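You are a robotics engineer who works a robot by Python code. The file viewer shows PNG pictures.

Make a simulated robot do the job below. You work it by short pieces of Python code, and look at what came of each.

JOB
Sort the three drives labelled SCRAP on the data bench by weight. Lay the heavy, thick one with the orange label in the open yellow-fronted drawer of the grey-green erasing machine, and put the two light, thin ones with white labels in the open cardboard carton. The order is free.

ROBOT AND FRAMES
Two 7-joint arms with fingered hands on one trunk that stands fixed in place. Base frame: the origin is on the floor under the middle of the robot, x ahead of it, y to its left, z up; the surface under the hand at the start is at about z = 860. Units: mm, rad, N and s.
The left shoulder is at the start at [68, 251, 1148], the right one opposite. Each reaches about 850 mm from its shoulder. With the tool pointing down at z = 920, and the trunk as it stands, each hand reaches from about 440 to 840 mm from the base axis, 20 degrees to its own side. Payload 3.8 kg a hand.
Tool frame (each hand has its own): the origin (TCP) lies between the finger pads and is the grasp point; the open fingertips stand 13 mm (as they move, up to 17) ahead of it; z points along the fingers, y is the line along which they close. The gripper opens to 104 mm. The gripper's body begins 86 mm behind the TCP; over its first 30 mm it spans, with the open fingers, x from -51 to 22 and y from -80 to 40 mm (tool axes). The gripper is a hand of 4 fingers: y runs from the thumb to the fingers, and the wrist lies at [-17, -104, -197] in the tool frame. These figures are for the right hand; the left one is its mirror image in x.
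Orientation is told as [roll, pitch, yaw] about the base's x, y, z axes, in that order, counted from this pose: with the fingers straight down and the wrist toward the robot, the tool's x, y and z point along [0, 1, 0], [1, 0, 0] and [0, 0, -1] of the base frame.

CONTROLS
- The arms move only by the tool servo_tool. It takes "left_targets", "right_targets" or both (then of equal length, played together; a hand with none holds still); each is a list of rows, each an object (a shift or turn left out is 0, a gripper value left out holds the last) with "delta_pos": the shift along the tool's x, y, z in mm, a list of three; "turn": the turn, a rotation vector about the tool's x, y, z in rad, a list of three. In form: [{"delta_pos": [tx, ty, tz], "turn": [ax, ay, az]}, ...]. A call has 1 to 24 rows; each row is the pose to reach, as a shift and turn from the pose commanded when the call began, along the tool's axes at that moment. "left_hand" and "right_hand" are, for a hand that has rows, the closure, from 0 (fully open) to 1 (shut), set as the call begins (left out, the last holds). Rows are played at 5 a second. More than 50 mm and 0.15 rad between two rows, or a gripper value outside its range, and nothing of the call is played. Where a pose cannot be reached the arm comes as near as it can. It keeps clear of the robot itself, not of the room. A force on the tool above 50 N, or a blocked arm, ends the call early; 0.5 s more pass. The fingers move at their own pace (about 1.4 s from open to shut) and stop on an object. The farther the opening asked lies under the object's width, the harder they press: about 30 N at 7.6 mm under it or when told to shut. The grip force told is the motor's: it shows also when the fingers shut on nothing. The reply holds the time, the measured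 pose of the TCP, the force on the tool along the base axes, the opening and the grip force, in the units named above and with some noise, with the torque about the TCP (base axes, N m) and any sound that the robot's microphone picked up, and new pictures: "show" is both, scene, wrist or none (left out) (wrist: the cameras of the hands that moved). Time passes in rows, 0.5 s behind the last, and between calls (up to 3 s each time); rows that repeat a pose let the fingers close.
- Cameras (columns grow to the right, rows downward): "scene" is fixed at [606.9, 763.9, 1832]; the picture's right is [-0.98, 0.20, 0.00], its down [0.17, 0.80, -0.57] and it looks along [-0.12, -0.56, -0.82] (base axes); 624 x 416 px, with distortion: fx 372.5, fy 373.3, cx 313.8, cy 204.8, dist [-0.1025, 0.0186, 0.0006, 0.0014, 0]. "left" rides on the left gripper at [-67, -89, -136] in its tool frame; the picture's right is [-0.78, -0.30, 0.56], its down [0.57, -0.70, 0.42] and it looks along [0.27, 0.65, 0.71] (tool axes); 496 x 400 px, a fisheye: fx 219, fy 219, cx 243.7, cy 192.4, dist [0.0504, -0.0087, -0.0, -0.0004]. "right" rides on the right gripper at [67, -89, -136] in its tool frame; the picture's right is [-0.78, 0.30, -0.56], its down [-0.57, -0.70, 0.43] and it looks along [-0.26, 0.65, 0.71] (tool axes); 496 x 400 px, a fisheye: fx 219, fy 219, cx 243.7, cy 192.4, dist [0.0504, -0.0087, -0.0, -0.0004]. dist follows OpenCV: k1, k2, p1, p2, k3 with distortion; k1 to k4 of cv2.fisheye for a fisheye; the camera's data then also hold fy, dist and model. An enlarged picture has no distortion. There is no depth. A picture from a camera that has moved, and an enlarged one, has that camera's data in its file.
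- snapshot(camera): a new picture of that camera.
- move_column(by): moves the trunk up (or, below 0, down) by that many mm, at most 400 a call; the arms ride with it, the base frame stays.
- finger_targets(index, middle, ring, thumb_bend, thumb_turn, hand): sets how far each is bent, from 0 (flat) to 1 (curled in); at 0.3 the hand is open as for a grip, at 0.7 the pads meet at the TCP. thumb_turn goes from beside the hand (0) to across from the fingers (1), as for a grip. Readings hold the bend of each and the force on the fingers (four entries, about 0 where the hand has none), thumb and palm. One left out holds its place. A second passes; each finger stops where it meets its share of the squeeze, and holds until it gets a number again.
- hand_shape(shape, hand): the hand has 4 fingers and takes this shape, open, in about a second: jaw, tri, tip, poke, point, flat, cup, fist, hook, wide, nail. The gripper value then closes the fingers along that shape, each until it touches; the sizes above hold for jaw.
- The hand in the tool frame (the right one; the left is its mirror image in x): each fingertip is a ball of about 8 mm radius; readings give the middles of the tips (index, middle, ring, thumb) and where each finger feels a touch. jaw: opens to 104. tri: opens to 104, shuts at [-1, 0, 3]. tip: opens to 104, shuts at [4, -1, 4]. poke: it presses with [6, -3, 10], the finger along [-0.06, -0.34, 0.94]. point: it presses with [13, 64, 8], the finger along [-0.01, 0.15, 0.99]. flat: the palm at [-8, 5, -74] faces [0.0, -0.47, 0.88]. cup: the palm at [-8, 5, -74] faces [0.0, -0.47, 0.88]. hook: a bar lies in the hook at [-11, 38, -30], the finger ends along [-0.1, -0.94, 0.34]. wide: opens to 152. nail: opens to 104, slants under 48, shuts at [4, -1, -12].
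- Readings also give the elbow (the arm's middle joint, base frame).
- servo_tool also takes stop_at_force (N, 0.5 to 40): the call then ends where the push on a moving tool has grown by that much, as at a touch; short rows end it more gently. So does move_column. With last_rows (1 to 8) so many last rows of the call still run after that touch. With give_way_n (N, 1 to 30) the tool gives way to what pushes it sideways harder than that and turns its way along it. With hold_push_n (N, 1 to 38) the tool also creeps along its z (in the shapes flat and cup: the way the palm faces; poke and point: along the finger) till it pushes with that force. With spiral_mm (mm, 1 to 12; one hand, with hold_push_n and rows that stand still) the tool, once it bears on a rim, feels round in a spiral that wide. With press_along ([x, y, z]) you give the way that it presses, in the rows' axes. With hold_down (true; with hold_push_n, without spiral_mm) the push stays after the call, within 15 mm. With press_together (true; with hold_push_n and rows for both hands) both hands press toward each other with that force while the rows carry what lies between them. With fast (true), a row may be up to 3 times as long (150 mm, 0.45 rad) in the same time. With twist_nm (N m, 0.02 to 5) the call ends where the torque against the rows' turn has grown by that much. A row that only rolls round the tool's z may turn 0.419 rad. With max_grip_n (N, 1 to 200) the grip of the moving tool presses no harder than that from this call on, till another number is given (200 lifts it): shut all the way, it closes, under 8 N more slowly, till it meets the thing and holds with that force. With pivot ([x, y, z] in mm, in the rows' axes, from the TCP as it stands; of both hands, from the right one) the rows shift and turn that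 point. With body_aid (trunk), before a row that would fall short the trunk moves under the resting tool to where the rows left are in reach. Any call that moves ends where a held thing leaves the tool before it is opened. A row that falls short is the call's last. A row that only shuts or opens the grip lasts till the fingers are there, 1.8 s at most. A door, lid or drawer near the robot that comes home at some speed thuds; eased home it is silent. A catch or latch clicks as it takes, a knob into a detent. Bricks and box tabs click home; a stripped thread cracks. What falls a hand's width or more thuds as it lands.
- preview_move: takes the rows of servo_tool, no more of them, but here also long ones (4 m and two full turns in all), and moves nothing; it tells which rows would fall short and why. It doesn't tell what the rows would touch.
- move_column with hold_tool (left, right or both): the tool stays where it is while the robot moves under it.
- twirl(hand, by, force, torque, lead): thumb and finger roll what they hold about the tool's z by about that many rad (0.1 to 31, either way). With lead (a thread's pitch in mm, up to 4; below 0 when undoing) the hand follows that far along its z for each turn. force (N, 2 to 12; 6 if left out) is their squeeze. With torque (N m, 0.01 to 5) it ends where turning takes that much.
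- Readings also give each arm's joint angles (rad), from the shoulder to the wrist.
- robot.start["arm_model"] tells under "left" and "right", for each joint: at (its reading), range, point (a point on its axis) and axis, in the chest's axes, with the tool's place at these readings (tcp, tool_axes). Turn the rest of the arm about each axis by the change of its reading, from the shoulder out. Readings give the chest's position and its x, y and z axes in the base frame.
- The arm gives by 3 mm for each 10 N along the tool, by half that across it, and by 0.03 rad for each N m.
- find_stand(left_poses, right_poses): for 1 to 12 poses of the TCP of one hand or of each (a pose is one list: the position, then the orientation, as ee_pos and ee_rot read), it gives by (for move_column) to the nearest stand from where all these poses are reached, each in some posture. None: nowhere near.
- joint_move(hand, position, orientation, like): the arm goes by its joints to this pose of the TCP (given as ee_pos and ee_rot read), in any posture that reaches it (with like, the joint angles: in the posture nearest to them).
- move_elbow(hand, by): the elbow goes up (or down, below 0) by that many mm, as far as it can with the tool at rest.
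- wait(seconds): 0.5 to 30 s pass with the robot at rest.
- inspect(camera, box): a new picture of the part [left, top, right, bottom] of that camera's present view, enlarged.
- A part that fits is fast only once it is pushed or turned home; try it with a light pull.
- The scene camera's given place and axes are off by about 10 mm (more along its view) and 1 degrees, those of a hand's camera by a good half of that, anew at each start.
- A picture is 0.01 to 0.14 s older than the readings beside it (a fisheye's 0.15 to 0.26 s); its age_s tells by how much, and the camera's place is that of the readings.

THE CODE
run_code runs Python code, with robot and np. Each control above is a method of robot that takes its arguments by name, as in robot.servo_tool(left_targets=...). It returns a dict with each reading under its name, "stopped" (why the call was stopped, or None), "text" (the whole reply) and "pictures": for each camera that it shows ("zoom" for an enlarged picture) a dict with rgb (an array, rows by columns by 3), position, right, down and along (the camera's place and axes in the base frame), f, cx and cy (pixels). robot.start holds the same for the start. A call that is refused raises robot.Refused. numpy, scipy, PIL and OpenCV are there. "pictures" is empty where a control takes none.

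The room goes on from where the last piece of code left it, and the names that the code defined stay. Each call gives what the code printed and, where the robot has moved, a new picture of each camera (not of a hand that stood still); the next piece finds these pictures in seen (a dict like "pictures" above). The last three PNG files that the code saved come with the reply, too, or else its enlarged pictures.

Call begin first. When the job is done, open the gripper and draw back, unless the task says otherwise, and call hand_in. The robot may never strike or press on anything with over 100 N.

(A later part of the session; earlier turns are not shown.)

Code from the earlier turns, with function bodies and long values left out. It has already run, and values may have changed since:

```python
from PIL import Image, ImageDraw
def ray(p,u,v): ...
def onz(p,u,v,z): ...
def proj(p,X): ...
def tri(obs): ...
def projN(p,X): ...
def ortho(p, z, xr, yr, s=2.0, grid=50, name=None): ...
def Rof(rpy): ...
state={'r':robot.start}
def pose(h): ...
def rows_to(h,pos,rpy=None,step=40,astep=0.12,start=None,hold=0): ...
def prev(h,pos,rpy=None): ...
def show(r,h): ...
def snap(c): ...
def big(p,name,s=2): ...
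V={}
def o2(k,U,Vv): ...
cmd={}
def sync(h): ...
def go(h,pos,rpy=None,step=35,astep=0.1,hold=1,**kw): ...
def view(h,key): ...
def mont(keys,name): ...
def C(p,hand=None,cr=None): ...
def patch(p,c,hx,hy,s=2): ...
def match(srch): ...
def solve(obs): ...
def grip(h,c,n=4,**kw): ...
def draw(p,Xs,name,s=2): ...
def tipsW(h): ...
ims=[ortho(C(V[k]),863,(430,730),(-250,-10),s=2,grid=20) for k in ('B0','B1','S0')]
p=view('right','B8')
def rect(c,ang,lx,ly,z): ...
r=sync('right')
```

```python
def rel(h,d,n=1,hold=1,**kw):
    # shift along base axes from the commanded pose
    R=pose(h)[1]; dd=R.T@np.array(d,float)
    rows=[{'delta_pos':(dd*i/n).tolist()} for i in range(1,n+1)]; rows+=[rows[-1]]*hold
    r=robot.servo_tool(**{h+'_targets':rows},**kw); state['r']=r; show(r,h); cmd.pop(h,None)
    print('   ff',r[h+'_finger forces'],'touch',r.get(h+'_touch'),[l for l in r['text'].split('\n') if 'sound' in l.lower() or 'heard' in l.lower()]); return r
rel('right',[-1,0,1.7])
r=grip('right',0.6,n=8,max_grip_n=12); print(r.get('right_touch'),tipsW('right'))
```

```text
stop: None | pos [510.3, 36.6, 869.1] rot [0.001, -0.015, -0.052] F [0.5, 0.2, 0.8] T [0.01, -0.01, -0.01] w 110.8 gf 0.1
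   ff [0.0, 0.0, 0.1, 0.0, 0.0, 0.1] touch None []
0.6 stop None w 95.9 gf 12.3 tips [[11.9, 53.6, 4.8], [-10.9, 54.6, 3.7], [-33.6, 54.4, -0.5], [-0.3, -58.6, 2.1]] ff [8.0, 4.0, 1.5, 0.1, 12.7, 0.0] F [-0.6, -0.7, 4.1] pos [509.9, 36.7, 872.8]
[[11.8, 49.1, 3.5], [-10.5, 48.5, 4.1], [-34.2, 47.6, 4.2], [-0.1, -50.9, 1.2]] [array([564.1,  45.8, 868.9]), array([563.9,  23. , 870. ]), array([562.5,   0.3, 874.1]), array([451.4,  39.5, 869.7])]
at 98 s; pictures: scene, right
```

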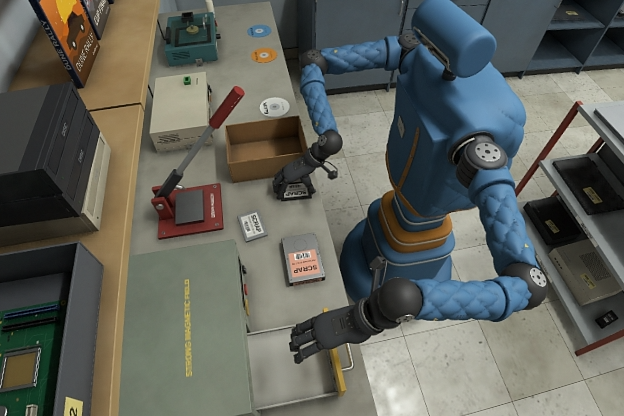

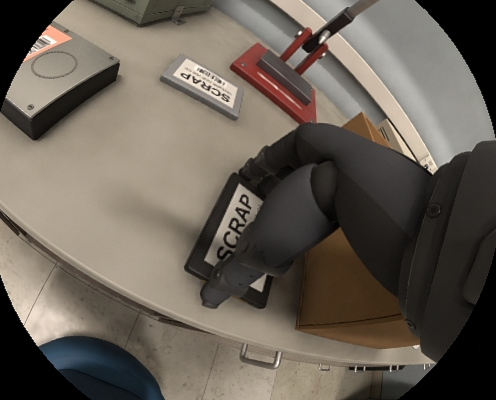

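```python
rel('right',[0,0,20],n=5,hold=2)
r=sync('right'); print(r['right_mean force'],r['right_width'],r['right_fingertips'])
z=robot.inspect(camera='right',box=[140,130,330,330]); Image.fromarray(z['pictures']['zoom']['rgb']).save('a.png')
z=robot.inspect(camera='scene',box=[255,155,345,215]); Image.fromarray(z['pictures']['zoom']['rgb']).save('b.png')
```

```text
stop: None | pos [509.6, 36.3, 890.7] rot [0.001, -0.015, -0.052] F [-0.2, 0.6, -0.9] T [-0.04, 0.01, -0.04] w 95.9 gf 12.0
   ff [7.3, 4.1, 1.5, 0.0, 12.1, 0.0] touch [[12.1, 49.1, 3.2], [-11.2, 48.9, 4.3], [-33.9, 47.6, 4.1], [0.4, -51.0, 2.1]] []
[-0.31, 0.03, -1.01] 95.9 [[11.9, 53.6, 4.8], [-10.9, 54.6, 3.7], [-33.6, 54.4, -0.5], [-0.3, -58.6, 2.1]]
at 100 s; pictures: scene, right, a.png, b.png
```

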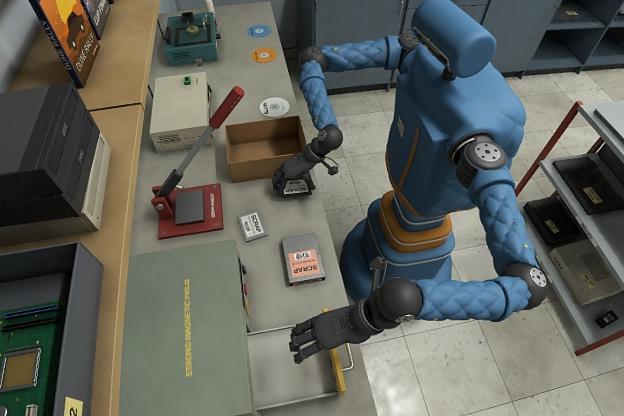

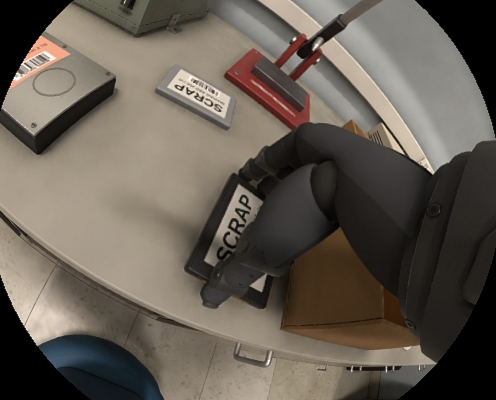

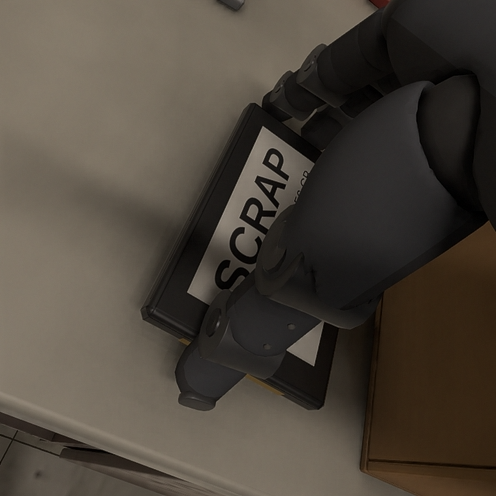

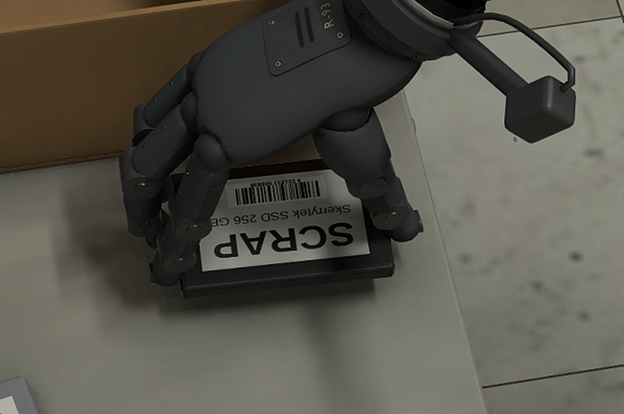

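```python
go('right',[510,36,1005],None,step=15,hold=0)
go('right',[547,-162,1005],[0,-0.015,0],step=18)
p=view('right','B9'); print(state['r']['right_ee_pos'],state['r']['right_mean force'])
car=[[x,y,z] for x in (453,708) for y in (-52,-226) for z in (863,960)]
draw(C(p),car,'a.png')
z=robot.inspect(camera='scene',box=[205,80,345,200]); Image.fromarray(z['pictures']['zoom']['rgb']).save('b.png')
```

```text
stop: None | pos [511.5, 35.3, 1004.0] rot [0.001, -0.015, -0.052] F [0.0, 0.6, -1.1] T [0.04, -0.01, -0.01] w 96.7 gf 11.4
stop: stopped in row 4 (right hand): the held thing left the tool; the commanded pose is now the measured one | pos [518.4, -4.4, 1005.7] rot [-0.001, -0.017, -0.042] F [0.2, 0.1, 0.3] T [-0.01, -0.01, -0.02] w 73.2 gf 0.0
time: 103.4
left_ee_pos: [522.9, 559.3, 1058.1]
left_ee_rot: [-0.004, 0.0, 0.003]
left_ft_force: [-0.5, 0.0, 0.1]
left_wrist_torque: [0.02, 0.02, 0.01]
left_width: 128.9
left_finger_force: 0.1
left_shape: wide
left_bend: [0.23, 0.23, 0.22, 0.0, 0.97]
left_finger forces: [0.0, 0.1, 0.0, 0.0, 0.0, 0.0]
left_fingertips: [[-14.3, 71.4, -5.6], [10.6, 71.7, -4.2], [35.6, 72.9, -7.4], [0.0, -70.9, -3.6]]
left_joint angles: [1.644, 1.456, -1.19, 1.543, 1.503, -1.255, 0.086]
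left_elbow: [129.3, 570.2, 1160.8]
right_ee_pos: [518.4, -4.4, 1005.7]
right_ee_rot: [-0.001, -0.017, -0.042]
right_ft_force: [0.2, 0.1, 0.3]
right_wrist_torque: [-0.01, -0.01, -0.02]
right_width: 73.2
right_finger_force: 0.0
right_shape: wide
right_bend: [0.42, 0.43, 0.44, 0.42, 0.99]
right_finger forces: [0.1, 0.1, 0.0, 0.0, 0.0, 0.1]
right_fingertips: [[10.6, 44.1, 3.6], [-10.6, 42.7, 4.0], [-33.1, 41.6, 1.3], [-0.6, -42.8, 2.6]]
right_joint angles: [1.841, 0.297, -1.581, 1.878, 1.051, -1.592, 1.618]
right_elbow: [381.4, -314.0, 1202.6]
right joints allow a turn about the tool's z of: [2.094, -3.142]
trunk travel left (down, up): [-307.0, 449.0]
chest position: [49.9, 1.5, 1155.3]
chest axes: [[0.9919, -0.0003, -0.1266], [0.0001, 1.0, -0.002], [0.1266, 0.002, 0.9919]]
stopped in row 4 (right hand): the held thing left the tool; the commanded pose is now the measured one
[518.9, -4.9, 1004.1] [-0.06, 0.04, 0.2]
at 104 s; pictures: scene, right, a.png, b.png
```

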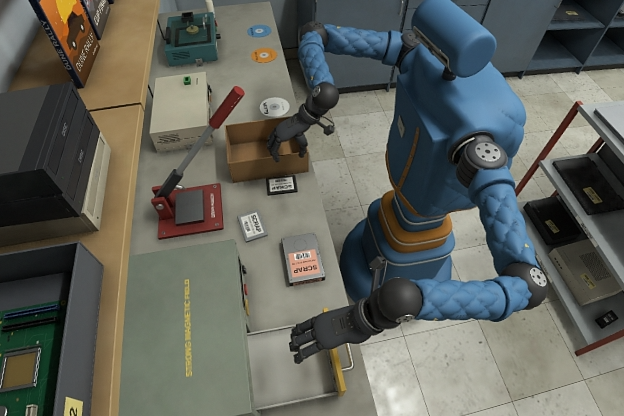

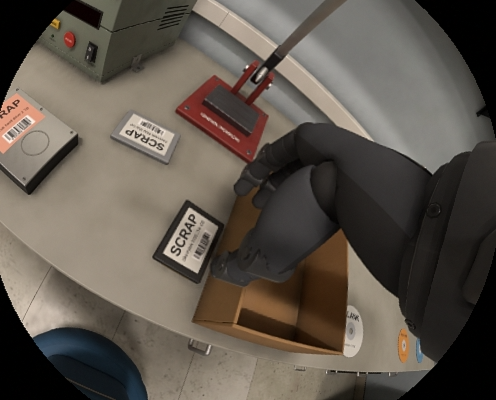

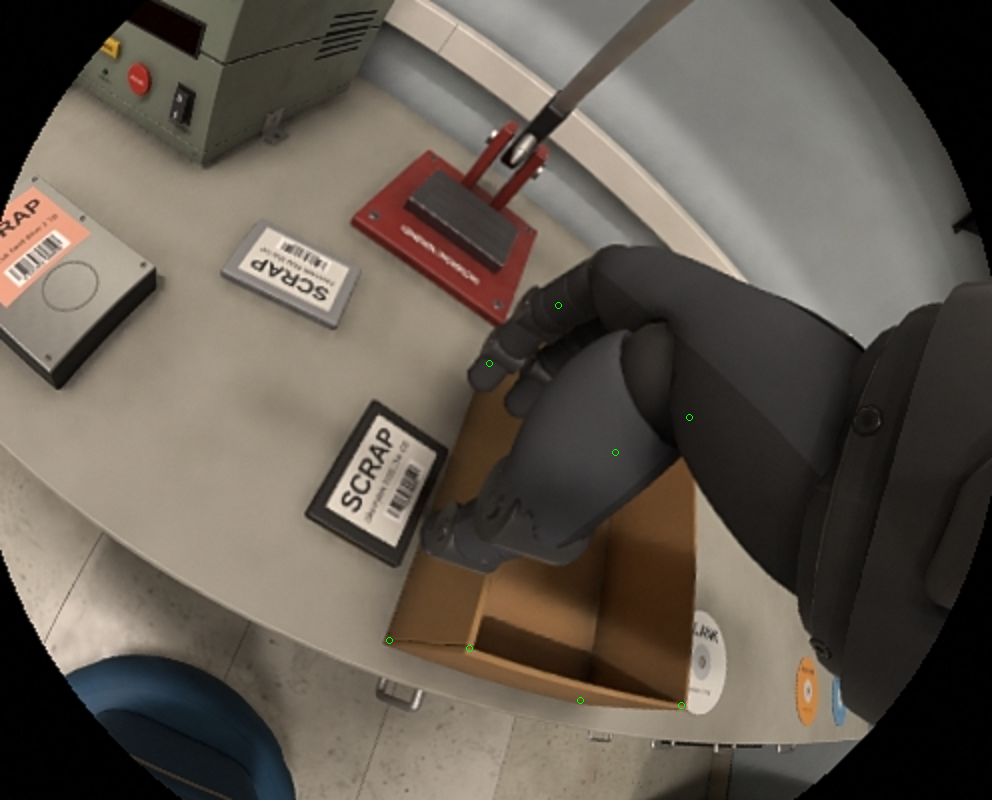

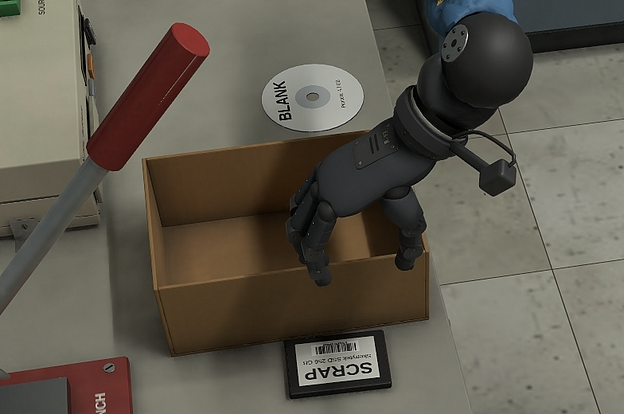

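```python
go('right',[540,-50,1040],[0,0,0],step=25)
p=view('right','B10')
S1=dict(robot.snapshot(camera='scene')['pictures']['scene']); S1['hand']='scene'
ims=[ortho(C(q),869.5,(430,730),(-80,200),s=2,grid=20) for q in (V['B9'],V['B10'])]
Image.fromarray(np.hstack(ims)).save('a.png')
ims=[ortho(C(q),960,(430,730),(-250,-10),s=2,grid=20) for q in (V['B10'],S1)]
Image.fromarray(np.hstack(ims)).save('b.png')
```

```text
stop: None | pos [540.5, -51.2, 1041.2] rot [0.0, -0.004, 0.004] F [-0.1, 0.4, -0.3] T [0.04, 0.0, 0.04] w 62.9 gf 0.0
at 107 s; pictures: scene, right, a.png, b.png
```

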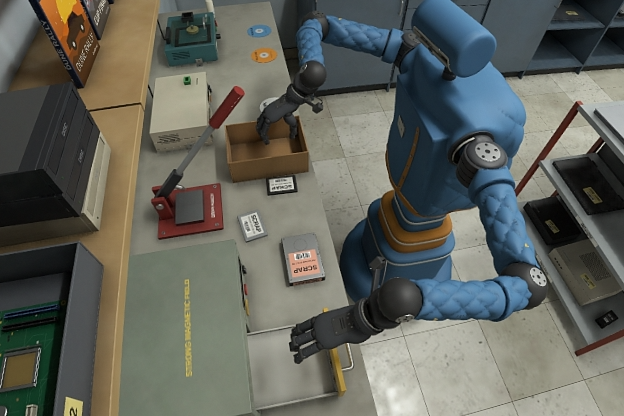

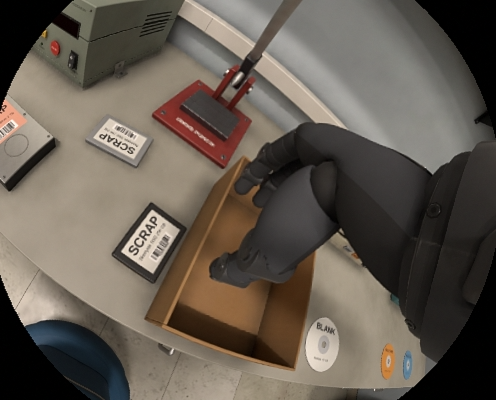

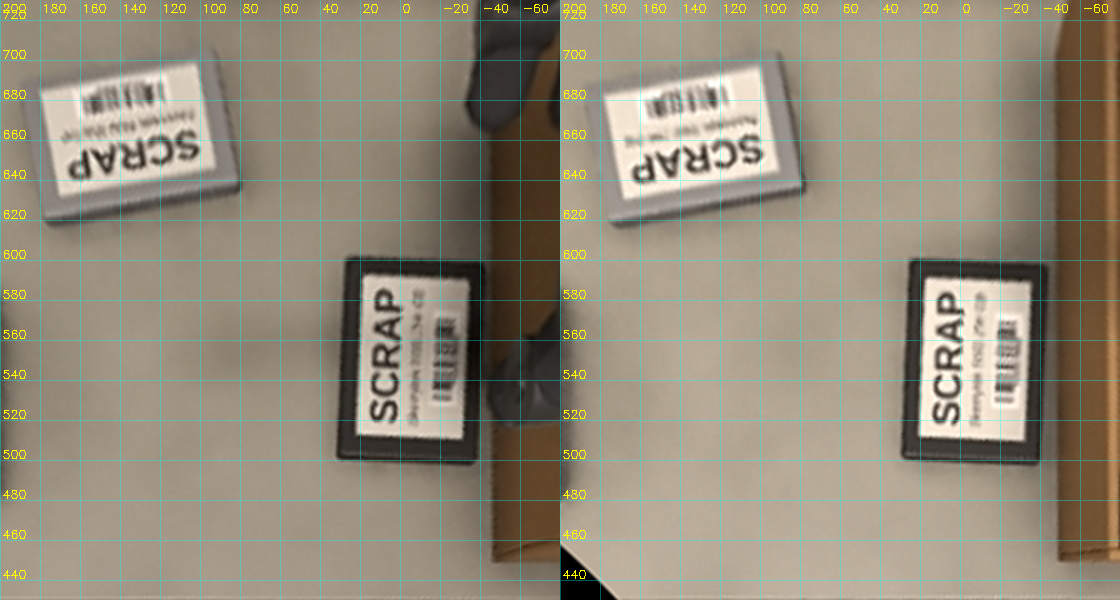

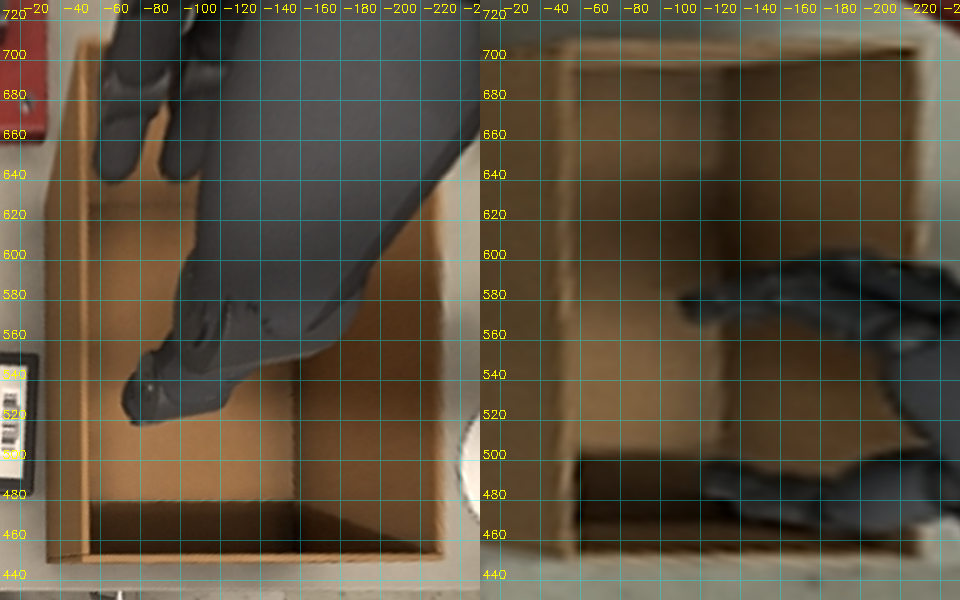

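```python
robot.hand_shape(shape='jaw',hand='right')
grip('right',0.47,n=5)
go('right',[550,30,1000],[0,-0.02,-0.045],step=25)
sync('right')
go('right',[550,13,900],None,step=20,stop_at_force=4)
p=view('right','B11'); print(tipsW('right'))
draw(C(p),tipsW('right')+rect([550,-6],-0.045,100,70,869.5),'a.png')
```

```text
0.47 stop None w 55.5 gf 0.0 tips [[9.9, 35.1, 3.9], [-11.4, 36.2, 4.1], [-33.6, 35.7, 1.3], [0.0, -35.5, 2.6]] ff [0.1, 0.1, 0.1, 0.0, 0.1, 0.1] F [0.8, -0.3, 0.1] pos [540.4, -51.1, 1041.1]
stop: None | pos [548.9, 27.7, 1002.3] rot [-0.002, -0.018, -0.039] F [-0.4, 0.3, 0.3] T [0.01, -0.02, 0.0] w 55.6 gf 0.1
stop: None | pos [551.5, 14.5, 900.6] rot [-0.002, -0.018, -0.039] F [-0.1, 1.2, -0.6] T [-0.02, 0.03, -0.01] w 55.6 gf 0.1
[array([586.9,  23.1, 897.4]), array([587.2,   1.8, 897.3]), array([585.8, -20.4, 900.1]), array([516. ,  16. , 897.5])]
at 118 s; pictures: scene, right, a.png
```

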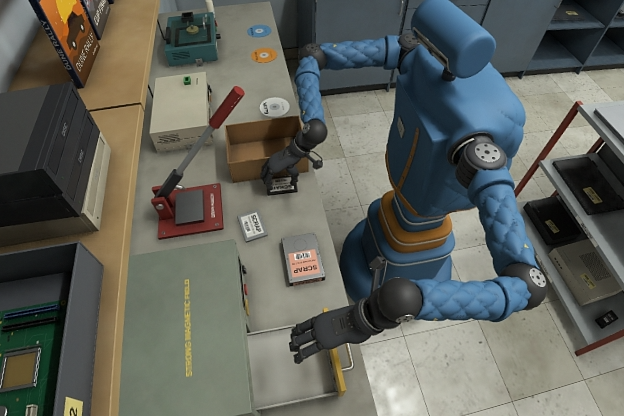

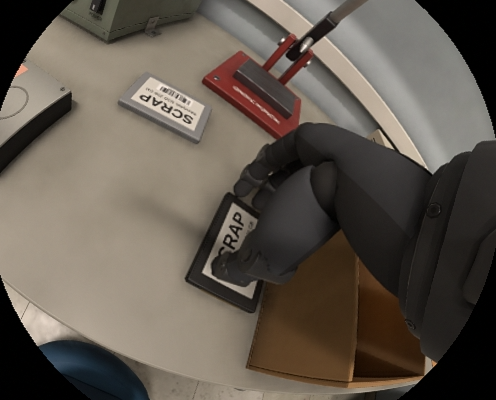

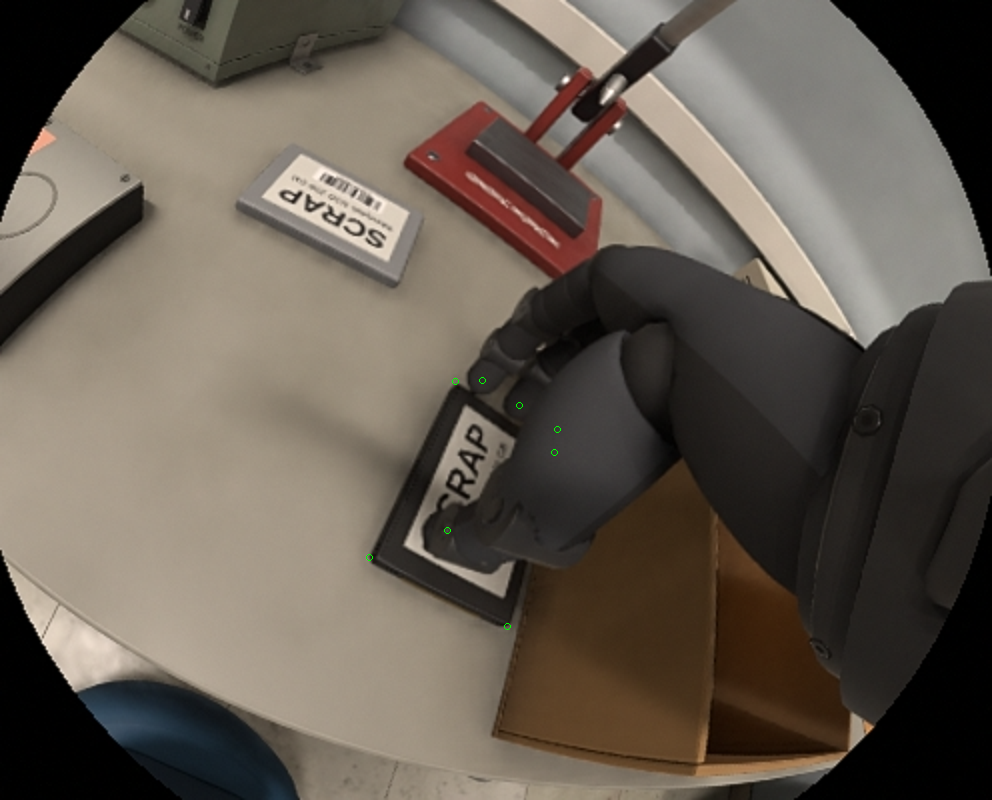

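```python
rel('right',[-1,-2,-24],n=12,hold=0,stop_at_force=2.5)
r=sync('right'); print(r['right_mean force'],r['right_finger forces'],tipsW('right'))
rel('right',[-10,30,0],n=6,hold=1,hold_push_n=4)
p=view('right','B12'); ortho(C(p),869.5,(430,730),(-80,200),s=2,grid=20,name='a.png')
```

```text
stop: stopped in row 11 (right hand): the force on the tool changed by as much as was asked; the commanded pose now lies on the row's line, as far along as the tool got | pos [552.1, 13.3, 882.1] rot [-0.001, -0.018, -0.039] F [-0.6, -0.1, 1.2] T [0.0, 0.06, 0.01] w 55.4 gf 0.2
   ff [0.0, 0.0, 0.0, 0.0, 1.3, 0.0] touch [None, None, None, [4.2, -41.7, 11.4]] []
[0.21, -0.17, 1.45] [0.0, 0.1, 0.1, 0.0, 1.4, 0.0] [array([587.5,  21.8, 878.8]), array([587.8,   0.5, 878.7]), array([586.4, -21.7, 881.5]), array([516.6,  14.7, 878.9])]
stop: None | pos [541.2, 44.2, 881.7] rot [-0.003, -0.022, -0.043] F [-0.1, -1.2, 1.9] T [-0.06, -0.05, -0.02] w 56.0 gf 0.0
   ff [0.0, 2.6, 0.1, 0.0, 0.0, 0.0] touch [None, [-14.4, 33.2, 13.0], None, None] []
at 124 s; pictures: scene, right, a.png
```

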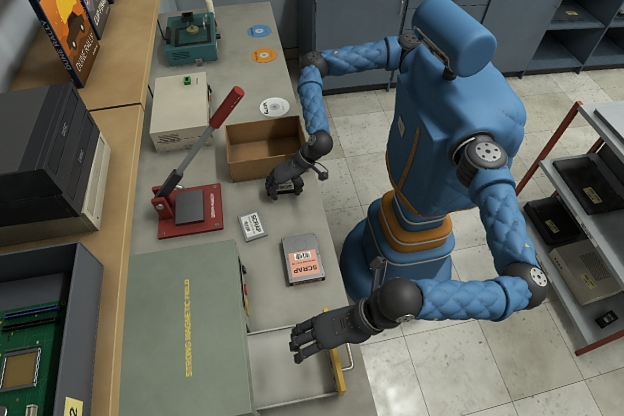

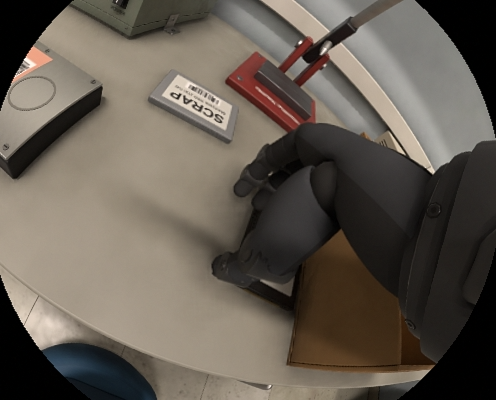

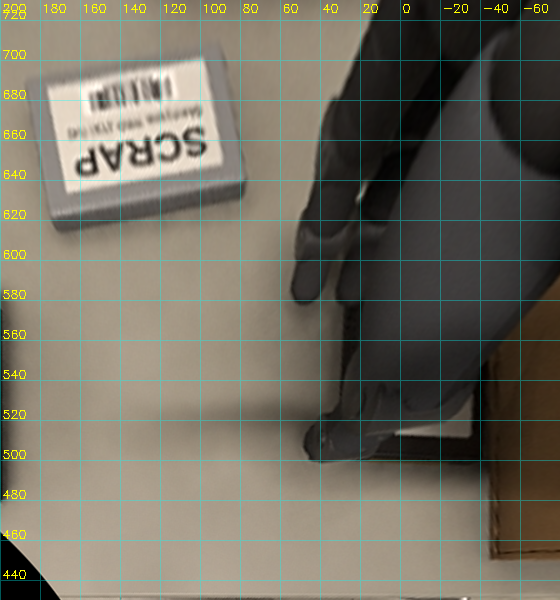

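```python
rel('right',[0,0,40],n=3,hold=0)
robot.hand_shape(shape='wide',hand='right')
grip('right',0.25,n=4)
sync('right')
go('right',[550.5,11,905],[0,-0.02,-0.045],step=10,hold=2,stop_at_force=4)
p=view('right','B13'); print(state['r']['right_ee_pos'],tipsW('right'))
draw(C(p),tipsW('right')+rect([550,-6],-0.045,100,70,869.5),'a.png')
ortho(C(p),869.5,(460,660),(-80,100),s=3,grid=20,name='b.png')
```

```text
stop: None | pos [541.9, 44.3, 920.4] rot [0.0, -0.018, -0.039] F [1.3, -0.2, 0.2] T [0.01, -0.02, 0.01] w 55.1 gf 0.1
   ff [0.0, 0.1, 0.0, 0.0, 0.0, 0.0] touch None []
0.25 stop None w 113.1 gf 0.1 tips [[13.0, 63.5, 0.3], [-10.3, 63.8, 1.2], [-35.4, 64.0, -2.9], [-0.4, -65.2, -1.5]] ff [0.1, 0.0, 0.0, 0.1, 0.0, 0.1] F [0.7, 0.0, 0.7] pos [542.0, 44.3, 920.2]
stop: None | pos [548.7, 8.9, 904.4] rot [-0.003, -0.017, -0.049] F [0.1, 0.7, 0.0] T [0.0, 0.0, -0.03] w 112.9 gf 0.1
[548.7, 9.0, 904.6] [array([612.8,  18.9, 905.3]), array([611.9,  -4.4, 904.5]), array([610.8, -29.5, 908.7]), array([483.5,  11.8, 905. ])]
at 132 s; pictures: scene, right, a.png, b.png
```

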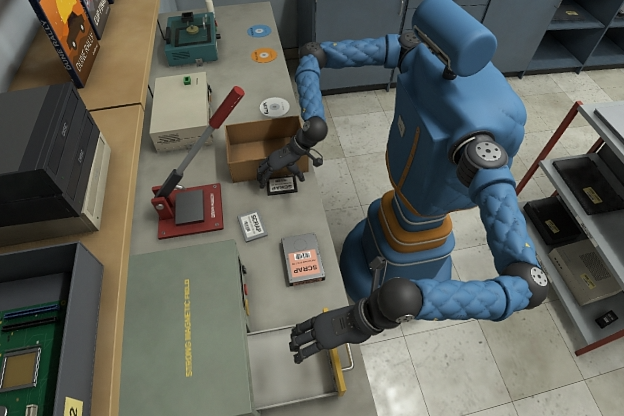

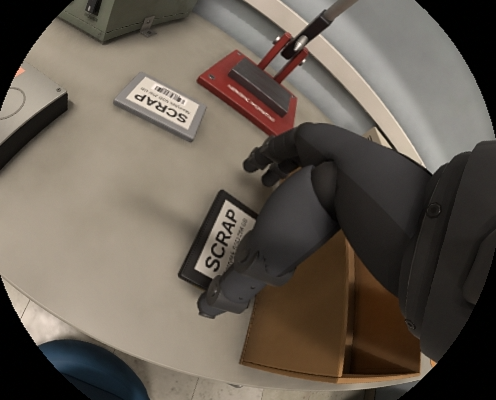

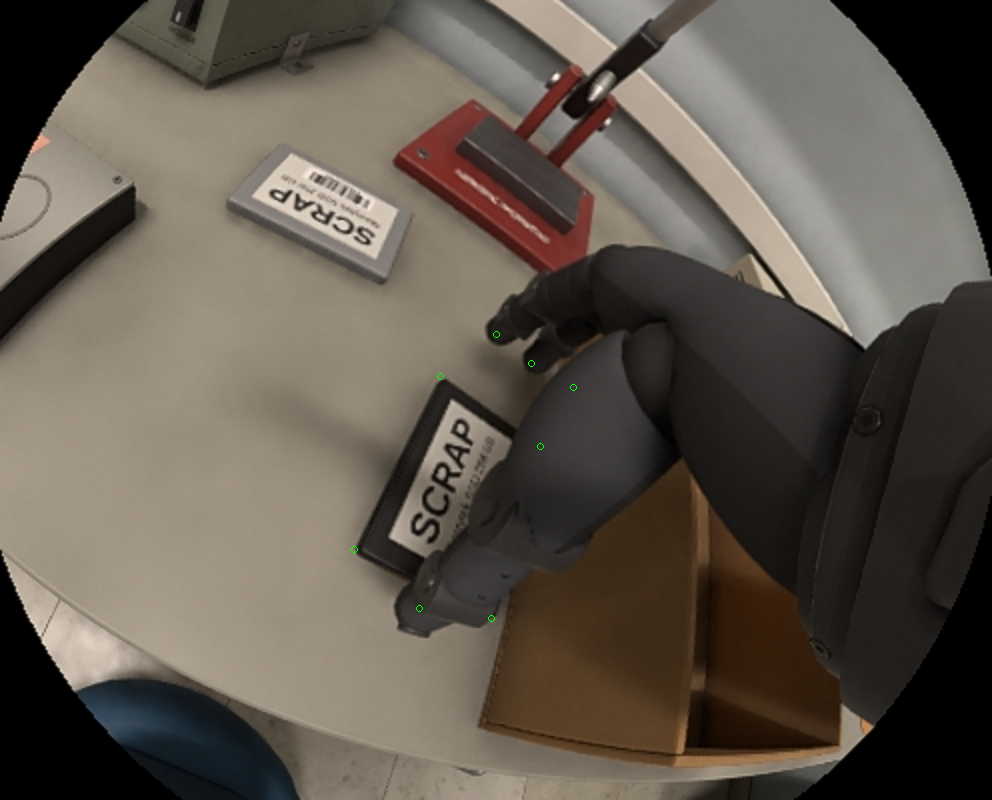

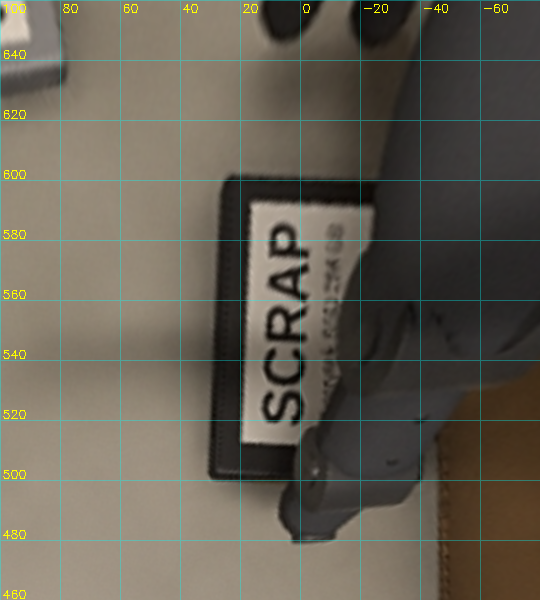

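```python
rel('right',[2.5,1.5,-25],n=3,hold=0,stop_at_force=3)
r=rel('right',[0,0,-16],n=8,hold=0,stop_at_force=2.5)
print(tipsW('right'))
```

```text
stop: None | pos [551.5, 11.9, 879.8] rot [-0.003, -0.017, -0.049] F [0.3, 0.3, -0.4] T [-0.01, 0.02, -0.02] w 112.9 gf 0.1
   ff [0.1, 0.0, 0.1, 0.0, 0.0, 0.0] touch None []
stop: stopped in row 8 (right hand): the force on the tool changed by as much as was asked; the commanded pose now lies on the row's line, as far along as the tool got | pos [553.1, 11.8, 867.0] rot [-0.003, -0.019, -0.049] F [0.6, 0.7, 1.6] T [0.01, -0.02, 0.0] w 113.4 gf 0.1
   ff [0.0, 0.8, 0.0, 0.0, 0.8, 0.0] touch [None, [-10.2, 67.7, 9.2], None, [0.6, -65.1, 6.7]] []
[array([617.2,  21.7, 867.9]), array([616.3,  -1.6, 867. ]), array([615.2, -26.7, 871.2]), array([487.5,  15.4, 867. ])]
at 135 s; pictures: scene, right
```

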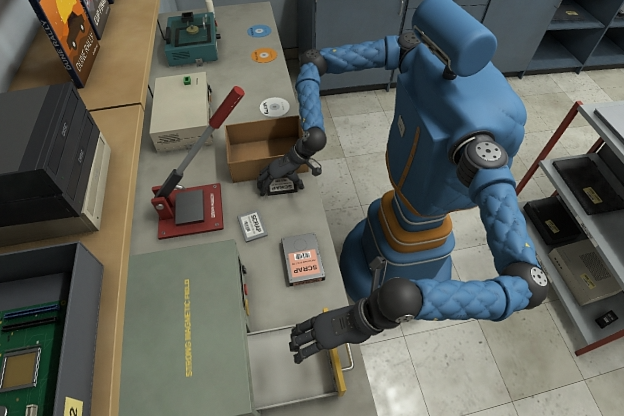

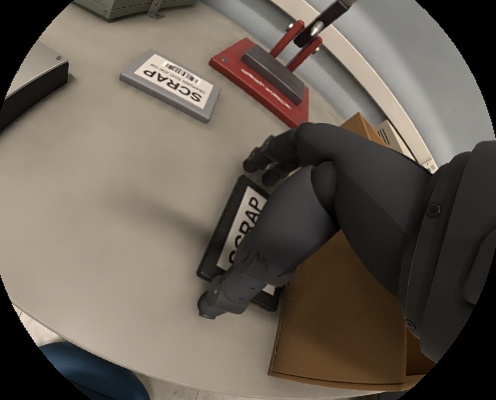

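```python
rel('right',[-1.5,0,0],n=1,hold=1)
r=grip('right',0.6,n=8,max_grip_n=16,hold_push_n=7); print(r.get('right_touch'),tipsW('right'))
z=robot.inspect(camera='right',box=[140,130,330,330]); Image.fromarray(z['pictures']['zoom']['rgb']).save('a.png')
```

```text
stop: None | pos [550.9, 10.4, 868.0] rot [-0.003, -0.019, -0.049] F [0.6, 0.1, 2.1] T [-0.03, 0.0, 0.0] w 112.2 gf 0.2
   ff [0.0, 0.9, 0.0, 0.1, 0.6, 0.0] touch [None, [-10.2, 69.0, 10.7], None, [-0.3, -66.3, 7.2]] []
0.6 stop None w 88.2 gf 16.2 tips [[12.2, 51.2, 4.5], [-11.1, 51.9, 4.2], [-34.0, 51.9, 0.4], [-1.5, -60.2, 1.0]] ff [9.1, 8.7, 1.2, 0.0, 15.0, 0.0] F [-0.4, 0.6, 6.2] pos [552.0, 11.8, 871.3]
[[12.1, 46.6, 3.8], [-10.1, 50.0, 8.2], [-33.8, 45.7, 2.9], [-0.7, -54.0, 0.3]] [array([603.9,  21.3, 868.4]), array([603.4,  -2. , 868.7]), array([602. , -24.9, 872.5]), array([491.9,  13.4, 868.4])]
at 138 s; pictures: scene, right, a.png
```

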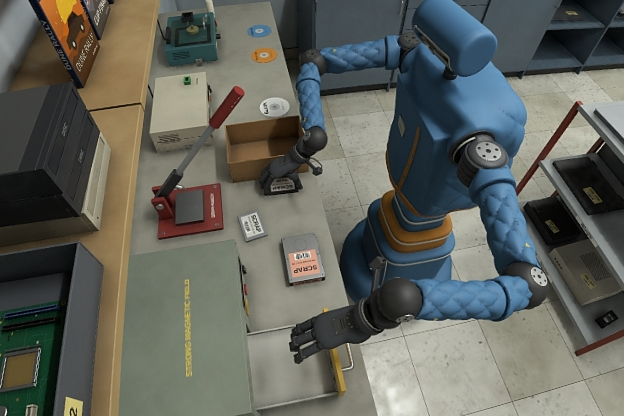

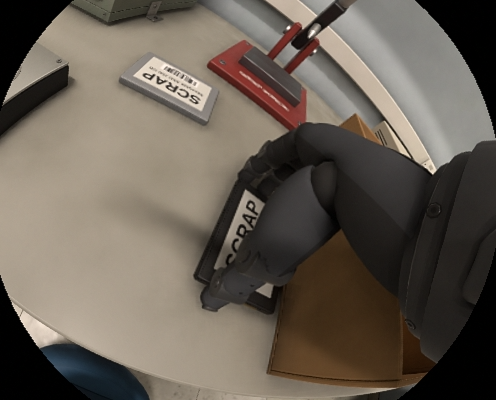

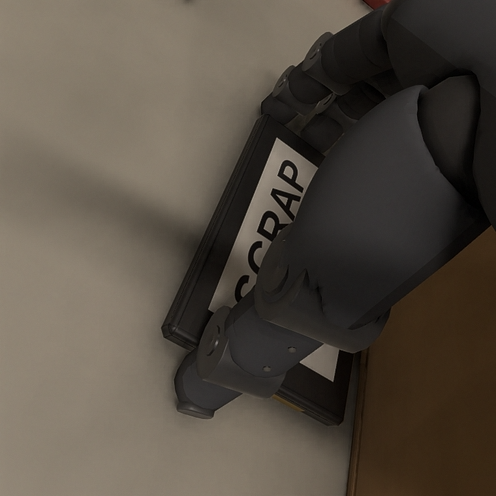

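```python
def zoomw(h,name=None,box=None):
    z=robot.inspect(camera=h,box=box or ([140,130,330,330] if h=='right' else [150,130,340,330]))['pictures']['zoom']
    return z['rgb']
rel('right',[0,0,12],n=4,hold=1)
a=zoomw('right')
rel('right',[-15,35,0],n=4,hold=1)
R=pose('right')[1]
seq=[[0,0,12],[0,0,0],[0,0,12],[0,0,0],[0,18,0],[0,0,0],[0,18,0],[0,0,0],[15,0,0],[0,0,0],[0,0,0],[0,0,0]]
r=robot.servo_tool(right_targets=[{'delta_pos':(R.T@np.array(s,float)).tolist()} for s in seq]); state['r']=r; show(r,'right')
r=robot.wait(seconds=4); state['r']=r; print(r['right_mean force'],r['right_width'],r['right_fingertips'],r['right_finger forces'],r.get('right_touch'))
b=zoomw('right'); Image.fromarray(np.hstack([a,b])).save('a.png')
```

```text
stop: None | pos [552.8, 12.6, 878.5] rot [-0.002, -0.025, -0.051] F [0.0, -1.1, 0.2] T [0.01, 0.01, 0.04] w 88.3 gf 16.1
   ff [9.2, 5.1, 1.0, 0.0, 14.9, 0.0] touch [[12.4, 45.1, 3.5], [-11.4, 45.8, 4.1], [-33.8, 45.8, 4.4], [-0.1, -54.1, -0.2]] []
stop: None | pos [535.4, 47.0, 879.0] rot [-0.002, -0.025, -0.051] F [-0.2, 0.9, -1.4] T [0.03, 0.01, 0.02] w 88.4 gf 16.1
   ff [9.0, 4.7, 0.9, 0.0, 14.1, 0.1] touch [[12.0, 46.1, 3.0], [-10.9, 45.9, 3.7], [-33.6, 45.4, 5.4], [-0.7, -54.0, -0.2]] []
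stop: None | pos [536.5, 46.5, 879.1] rot [-0.002, -0.025, -0.051] F [0.8, 0.2, -0.5] T [0.02, 0.0, -0.02] w 87.9 gf 15.7
[0.05, 0.04, -0.79] 88.0 [[10.7, 51.1, 3.9], [-11.1, 51.7, 4.2], [-34.6, 50.3, 0.1], [0.2, -60.0, 0.8]] [8.6, 4.7, 0.9, 0.0, 13.5, 0.0] [[11.4, 44.4, 3.1], [-10.4, 44.8, 3.2], [-33.2, 45.4, 6.1], [0.1, -54.3, -0.1]]
at 148 s; pictures: scene, right, a.png
```

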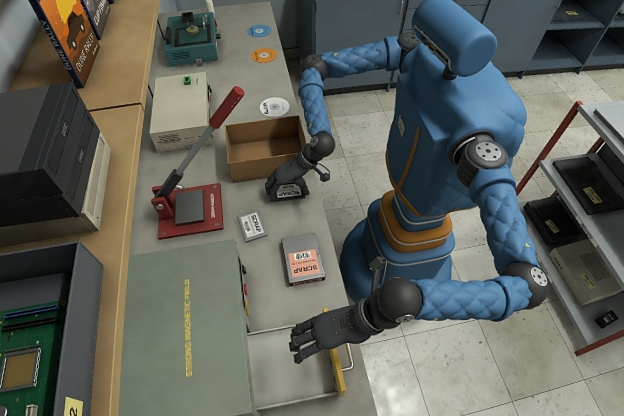

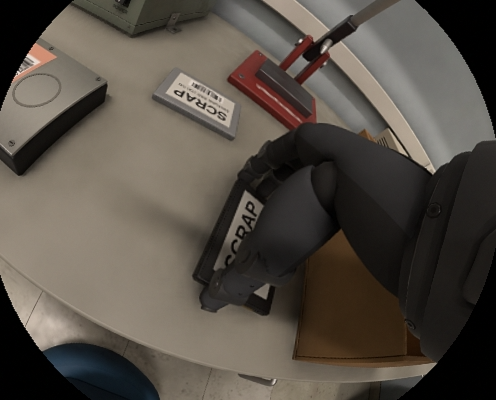

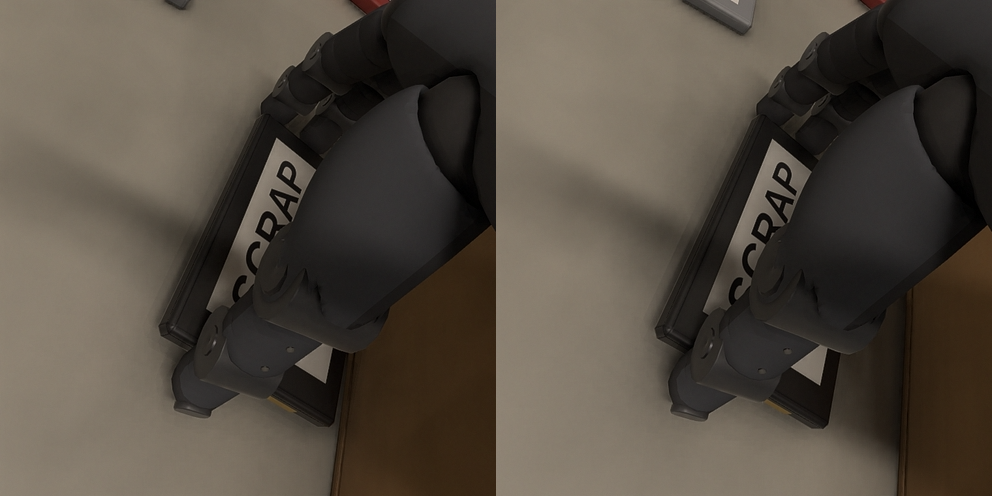

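```python
rel('right',[-20,55,0],n=5,hold=1)
rel('right',[0,0,-12],n=8,hold=0,stop_at_force=2.5)
r=sync('right'); print(r['right_ee_pos'],r['right_mean force'])
rel('right',[0,0,0.8],n=1,hold=0)
grip('right',0.22,n=5)
rel('right',[0,0,90],n=4,hold=0)
robot.hand_shape(shape='tri',hand='right')
for c in (0.33,0.15): grip('right',c,n=5)
go('right',[515,90,965],[0,0,0.75])
p=view('right','B14'); ortho(C(p),869.5,(430,630),(0,200),s=3,grid=20,name='b.png')
```

```text
stop: None | pos [515.6, 100.3, 878.0] rot [-0.002, -0.024, -0.051] F [-0.2, -0.2, -0.5] T [0.02, -0.03, 0.01] w 87.8 gf 15.9
   ff [8.7, 4.6, 1.1, 0.0, 14.2, 0.0] touch [[10.8, 44.7, 2.8], [-11.6, 45.6, 3.4], [-33.4, 45.4, 6.0], [0.5, -55.5, 0.4]] []
stop: stopped in row 8 (right hand): the force on the tool changed by as much as was asked; the commanded pose now lies on the row's line, as far along as the tool got | pos [516.2, 102.0, 871.6] rot [-0.003, -0.027, -0.049] F [-0.3, -1.1, 0.2] T [-0.03, -0.02, 0.02] w 87.3 gf 16.5
   ff [9.0, 4.2, 1.2, 0.0, 13.5, 0.0] touch [[10.4, 45.3, 4.0], [-10.8, 45.2, 3.8], [-34.1, 45.0, 3.0], [-0.1, -54.7, -0.2]] []
[515.9, 101.5, 871.4] [0.21, 0.26, 0.34]
stop: None | pos [515.8, 101.6, 871.8] rot [-0.003, -0.025, -0.051] F [-0.3, 0.0, 0.3] T [-0.05, -0.09, -0.02] w 87.4 gf 16.1
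   ff [8.7, 3.9, 1.6, 0.0, 13.6, 0.1] touch [[10.5, 44.7, 3.6], [-10.9, 44.7, 2.4], [-33.4, 44.7, 2.7], [0.5, -55.4, 0.2]] []
0.22 stop None w 119.8 gf 0.2 tips [[12.6, 66.6, -1.0], [-11.0, 66.3, -0.2], [-35.5, 67.1, -3.4], [0.1, -67.2, -2.7]] ff [0.0, 0.0, 0.0, 0.0, 0.1, 0.1] F [-0.1, -0.5, 0.2] pos [515.8, 101.7, 871.8]
stop: None | pos [517.1, 99.5, 962.1] rot [-0.001, -0.026, -0.052] F [-0.1, 0.9, -0.7] T [-0.03, 0.0, 0.01] w 119.8 gf 0.1
   ff [0.0, 0.0, 0.0, 0.0, 0.0, 0.0] touch None []
0.33 stop None w 71.7 gf 0.1 tips [[10.6, 42.6, 3.2], [-10.7, 42.9, 4.4], [-29.8, -7.4, -53.5], [0.2, -43.3, 3.0]] ff [0.0, 0.0, 0.1, 0.1, 0.1, 0.1] F [-0.5, -0.8, 0.5] pos [517.3, 99.1, 962.5]
0.15 stop None w 90.6 gf 0.1 tips [[11.9, 52.3, 4.5], [-11.0, 51.5, 4.0], [-29.8, -7.4, -53.5], [0.1, -53.2, 3.4]] ff [0.0, 0.0, 0.1, 0.1, 0.0, 0.0] F [-0.2, 0.0, -0.1] pos [517.3, 99.1, 962.5]
stop: None | pos [514.2, 91.7, 963.5] rot [-0.001, 0.0, 0.754] F [0.2, 0.0, -0.5] T [0.01, 0.02, 0.0] w 90.9 gf 0.0
at 164 s; pictures: scene, right, b.png
```

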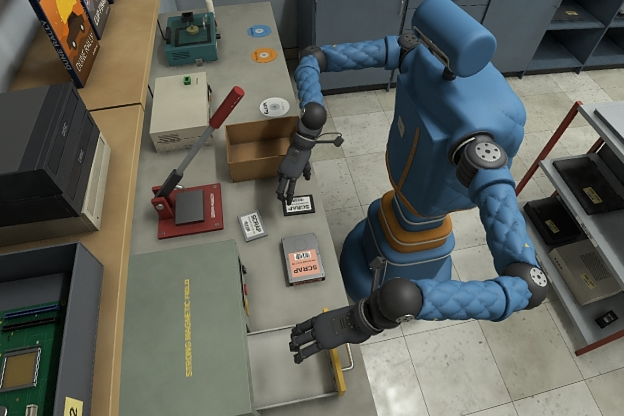

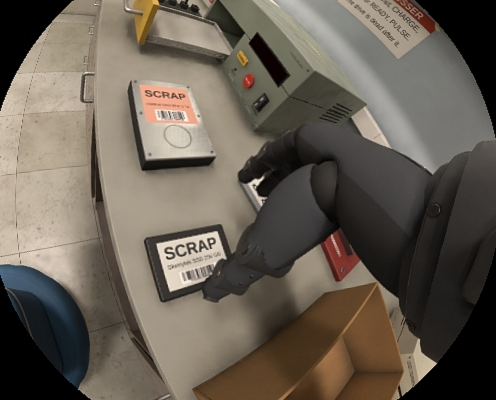

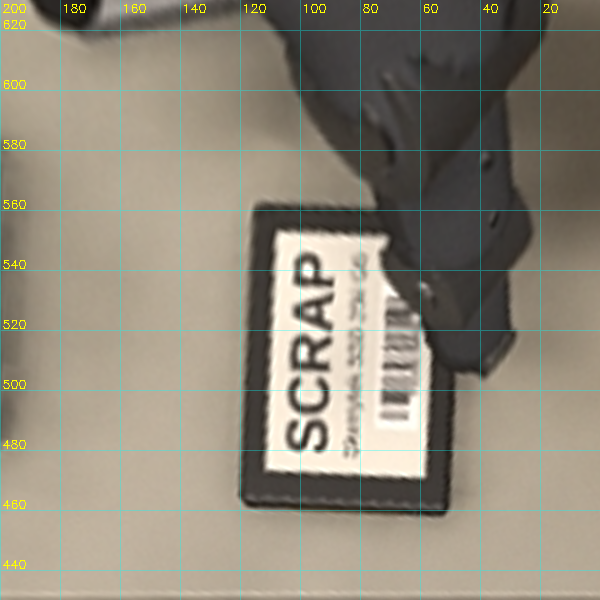

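```python
go('right',[511,83.5,930],[0,-0.012,1.53])
sync('right')
go('right',[511,83.5,892],[0,-0.012,1.53],step=15,hold=2,stop_at_force=4)
p=view('right','B15'); print(state['r']['right_ee_pos'],tipsW('right'))
draw(C(p),tipsW('right')+rect([511,83.5],-0.04,100,70,869.5),'a.png')
```

```text
stop: None | pos [510.3, 85.3, 928.7] rot [0.004, -0.018, 1.533] F [-0.2, 0.6, 0.1] T [0.0, 0.01, 0.0] w 90.8 gf 0.0
stop: None | pos [509.3, 84.5, 892.5] rot [0.001, -0.005, 1.53] F [-0.2, 0.2, -0.2] T [0.01, 0.0, 0.01] w 90.8 gf 0.1
[509.4, 84.5, 892.6] [array([499.6, 137.3, 888.4]), array([522.5, 135.5, 888.8]), array([538.9,  75.6, 946. ]), array([507.1,  31.4, 888.9])]
at 170 s; pictures: scene, right, a.png
```

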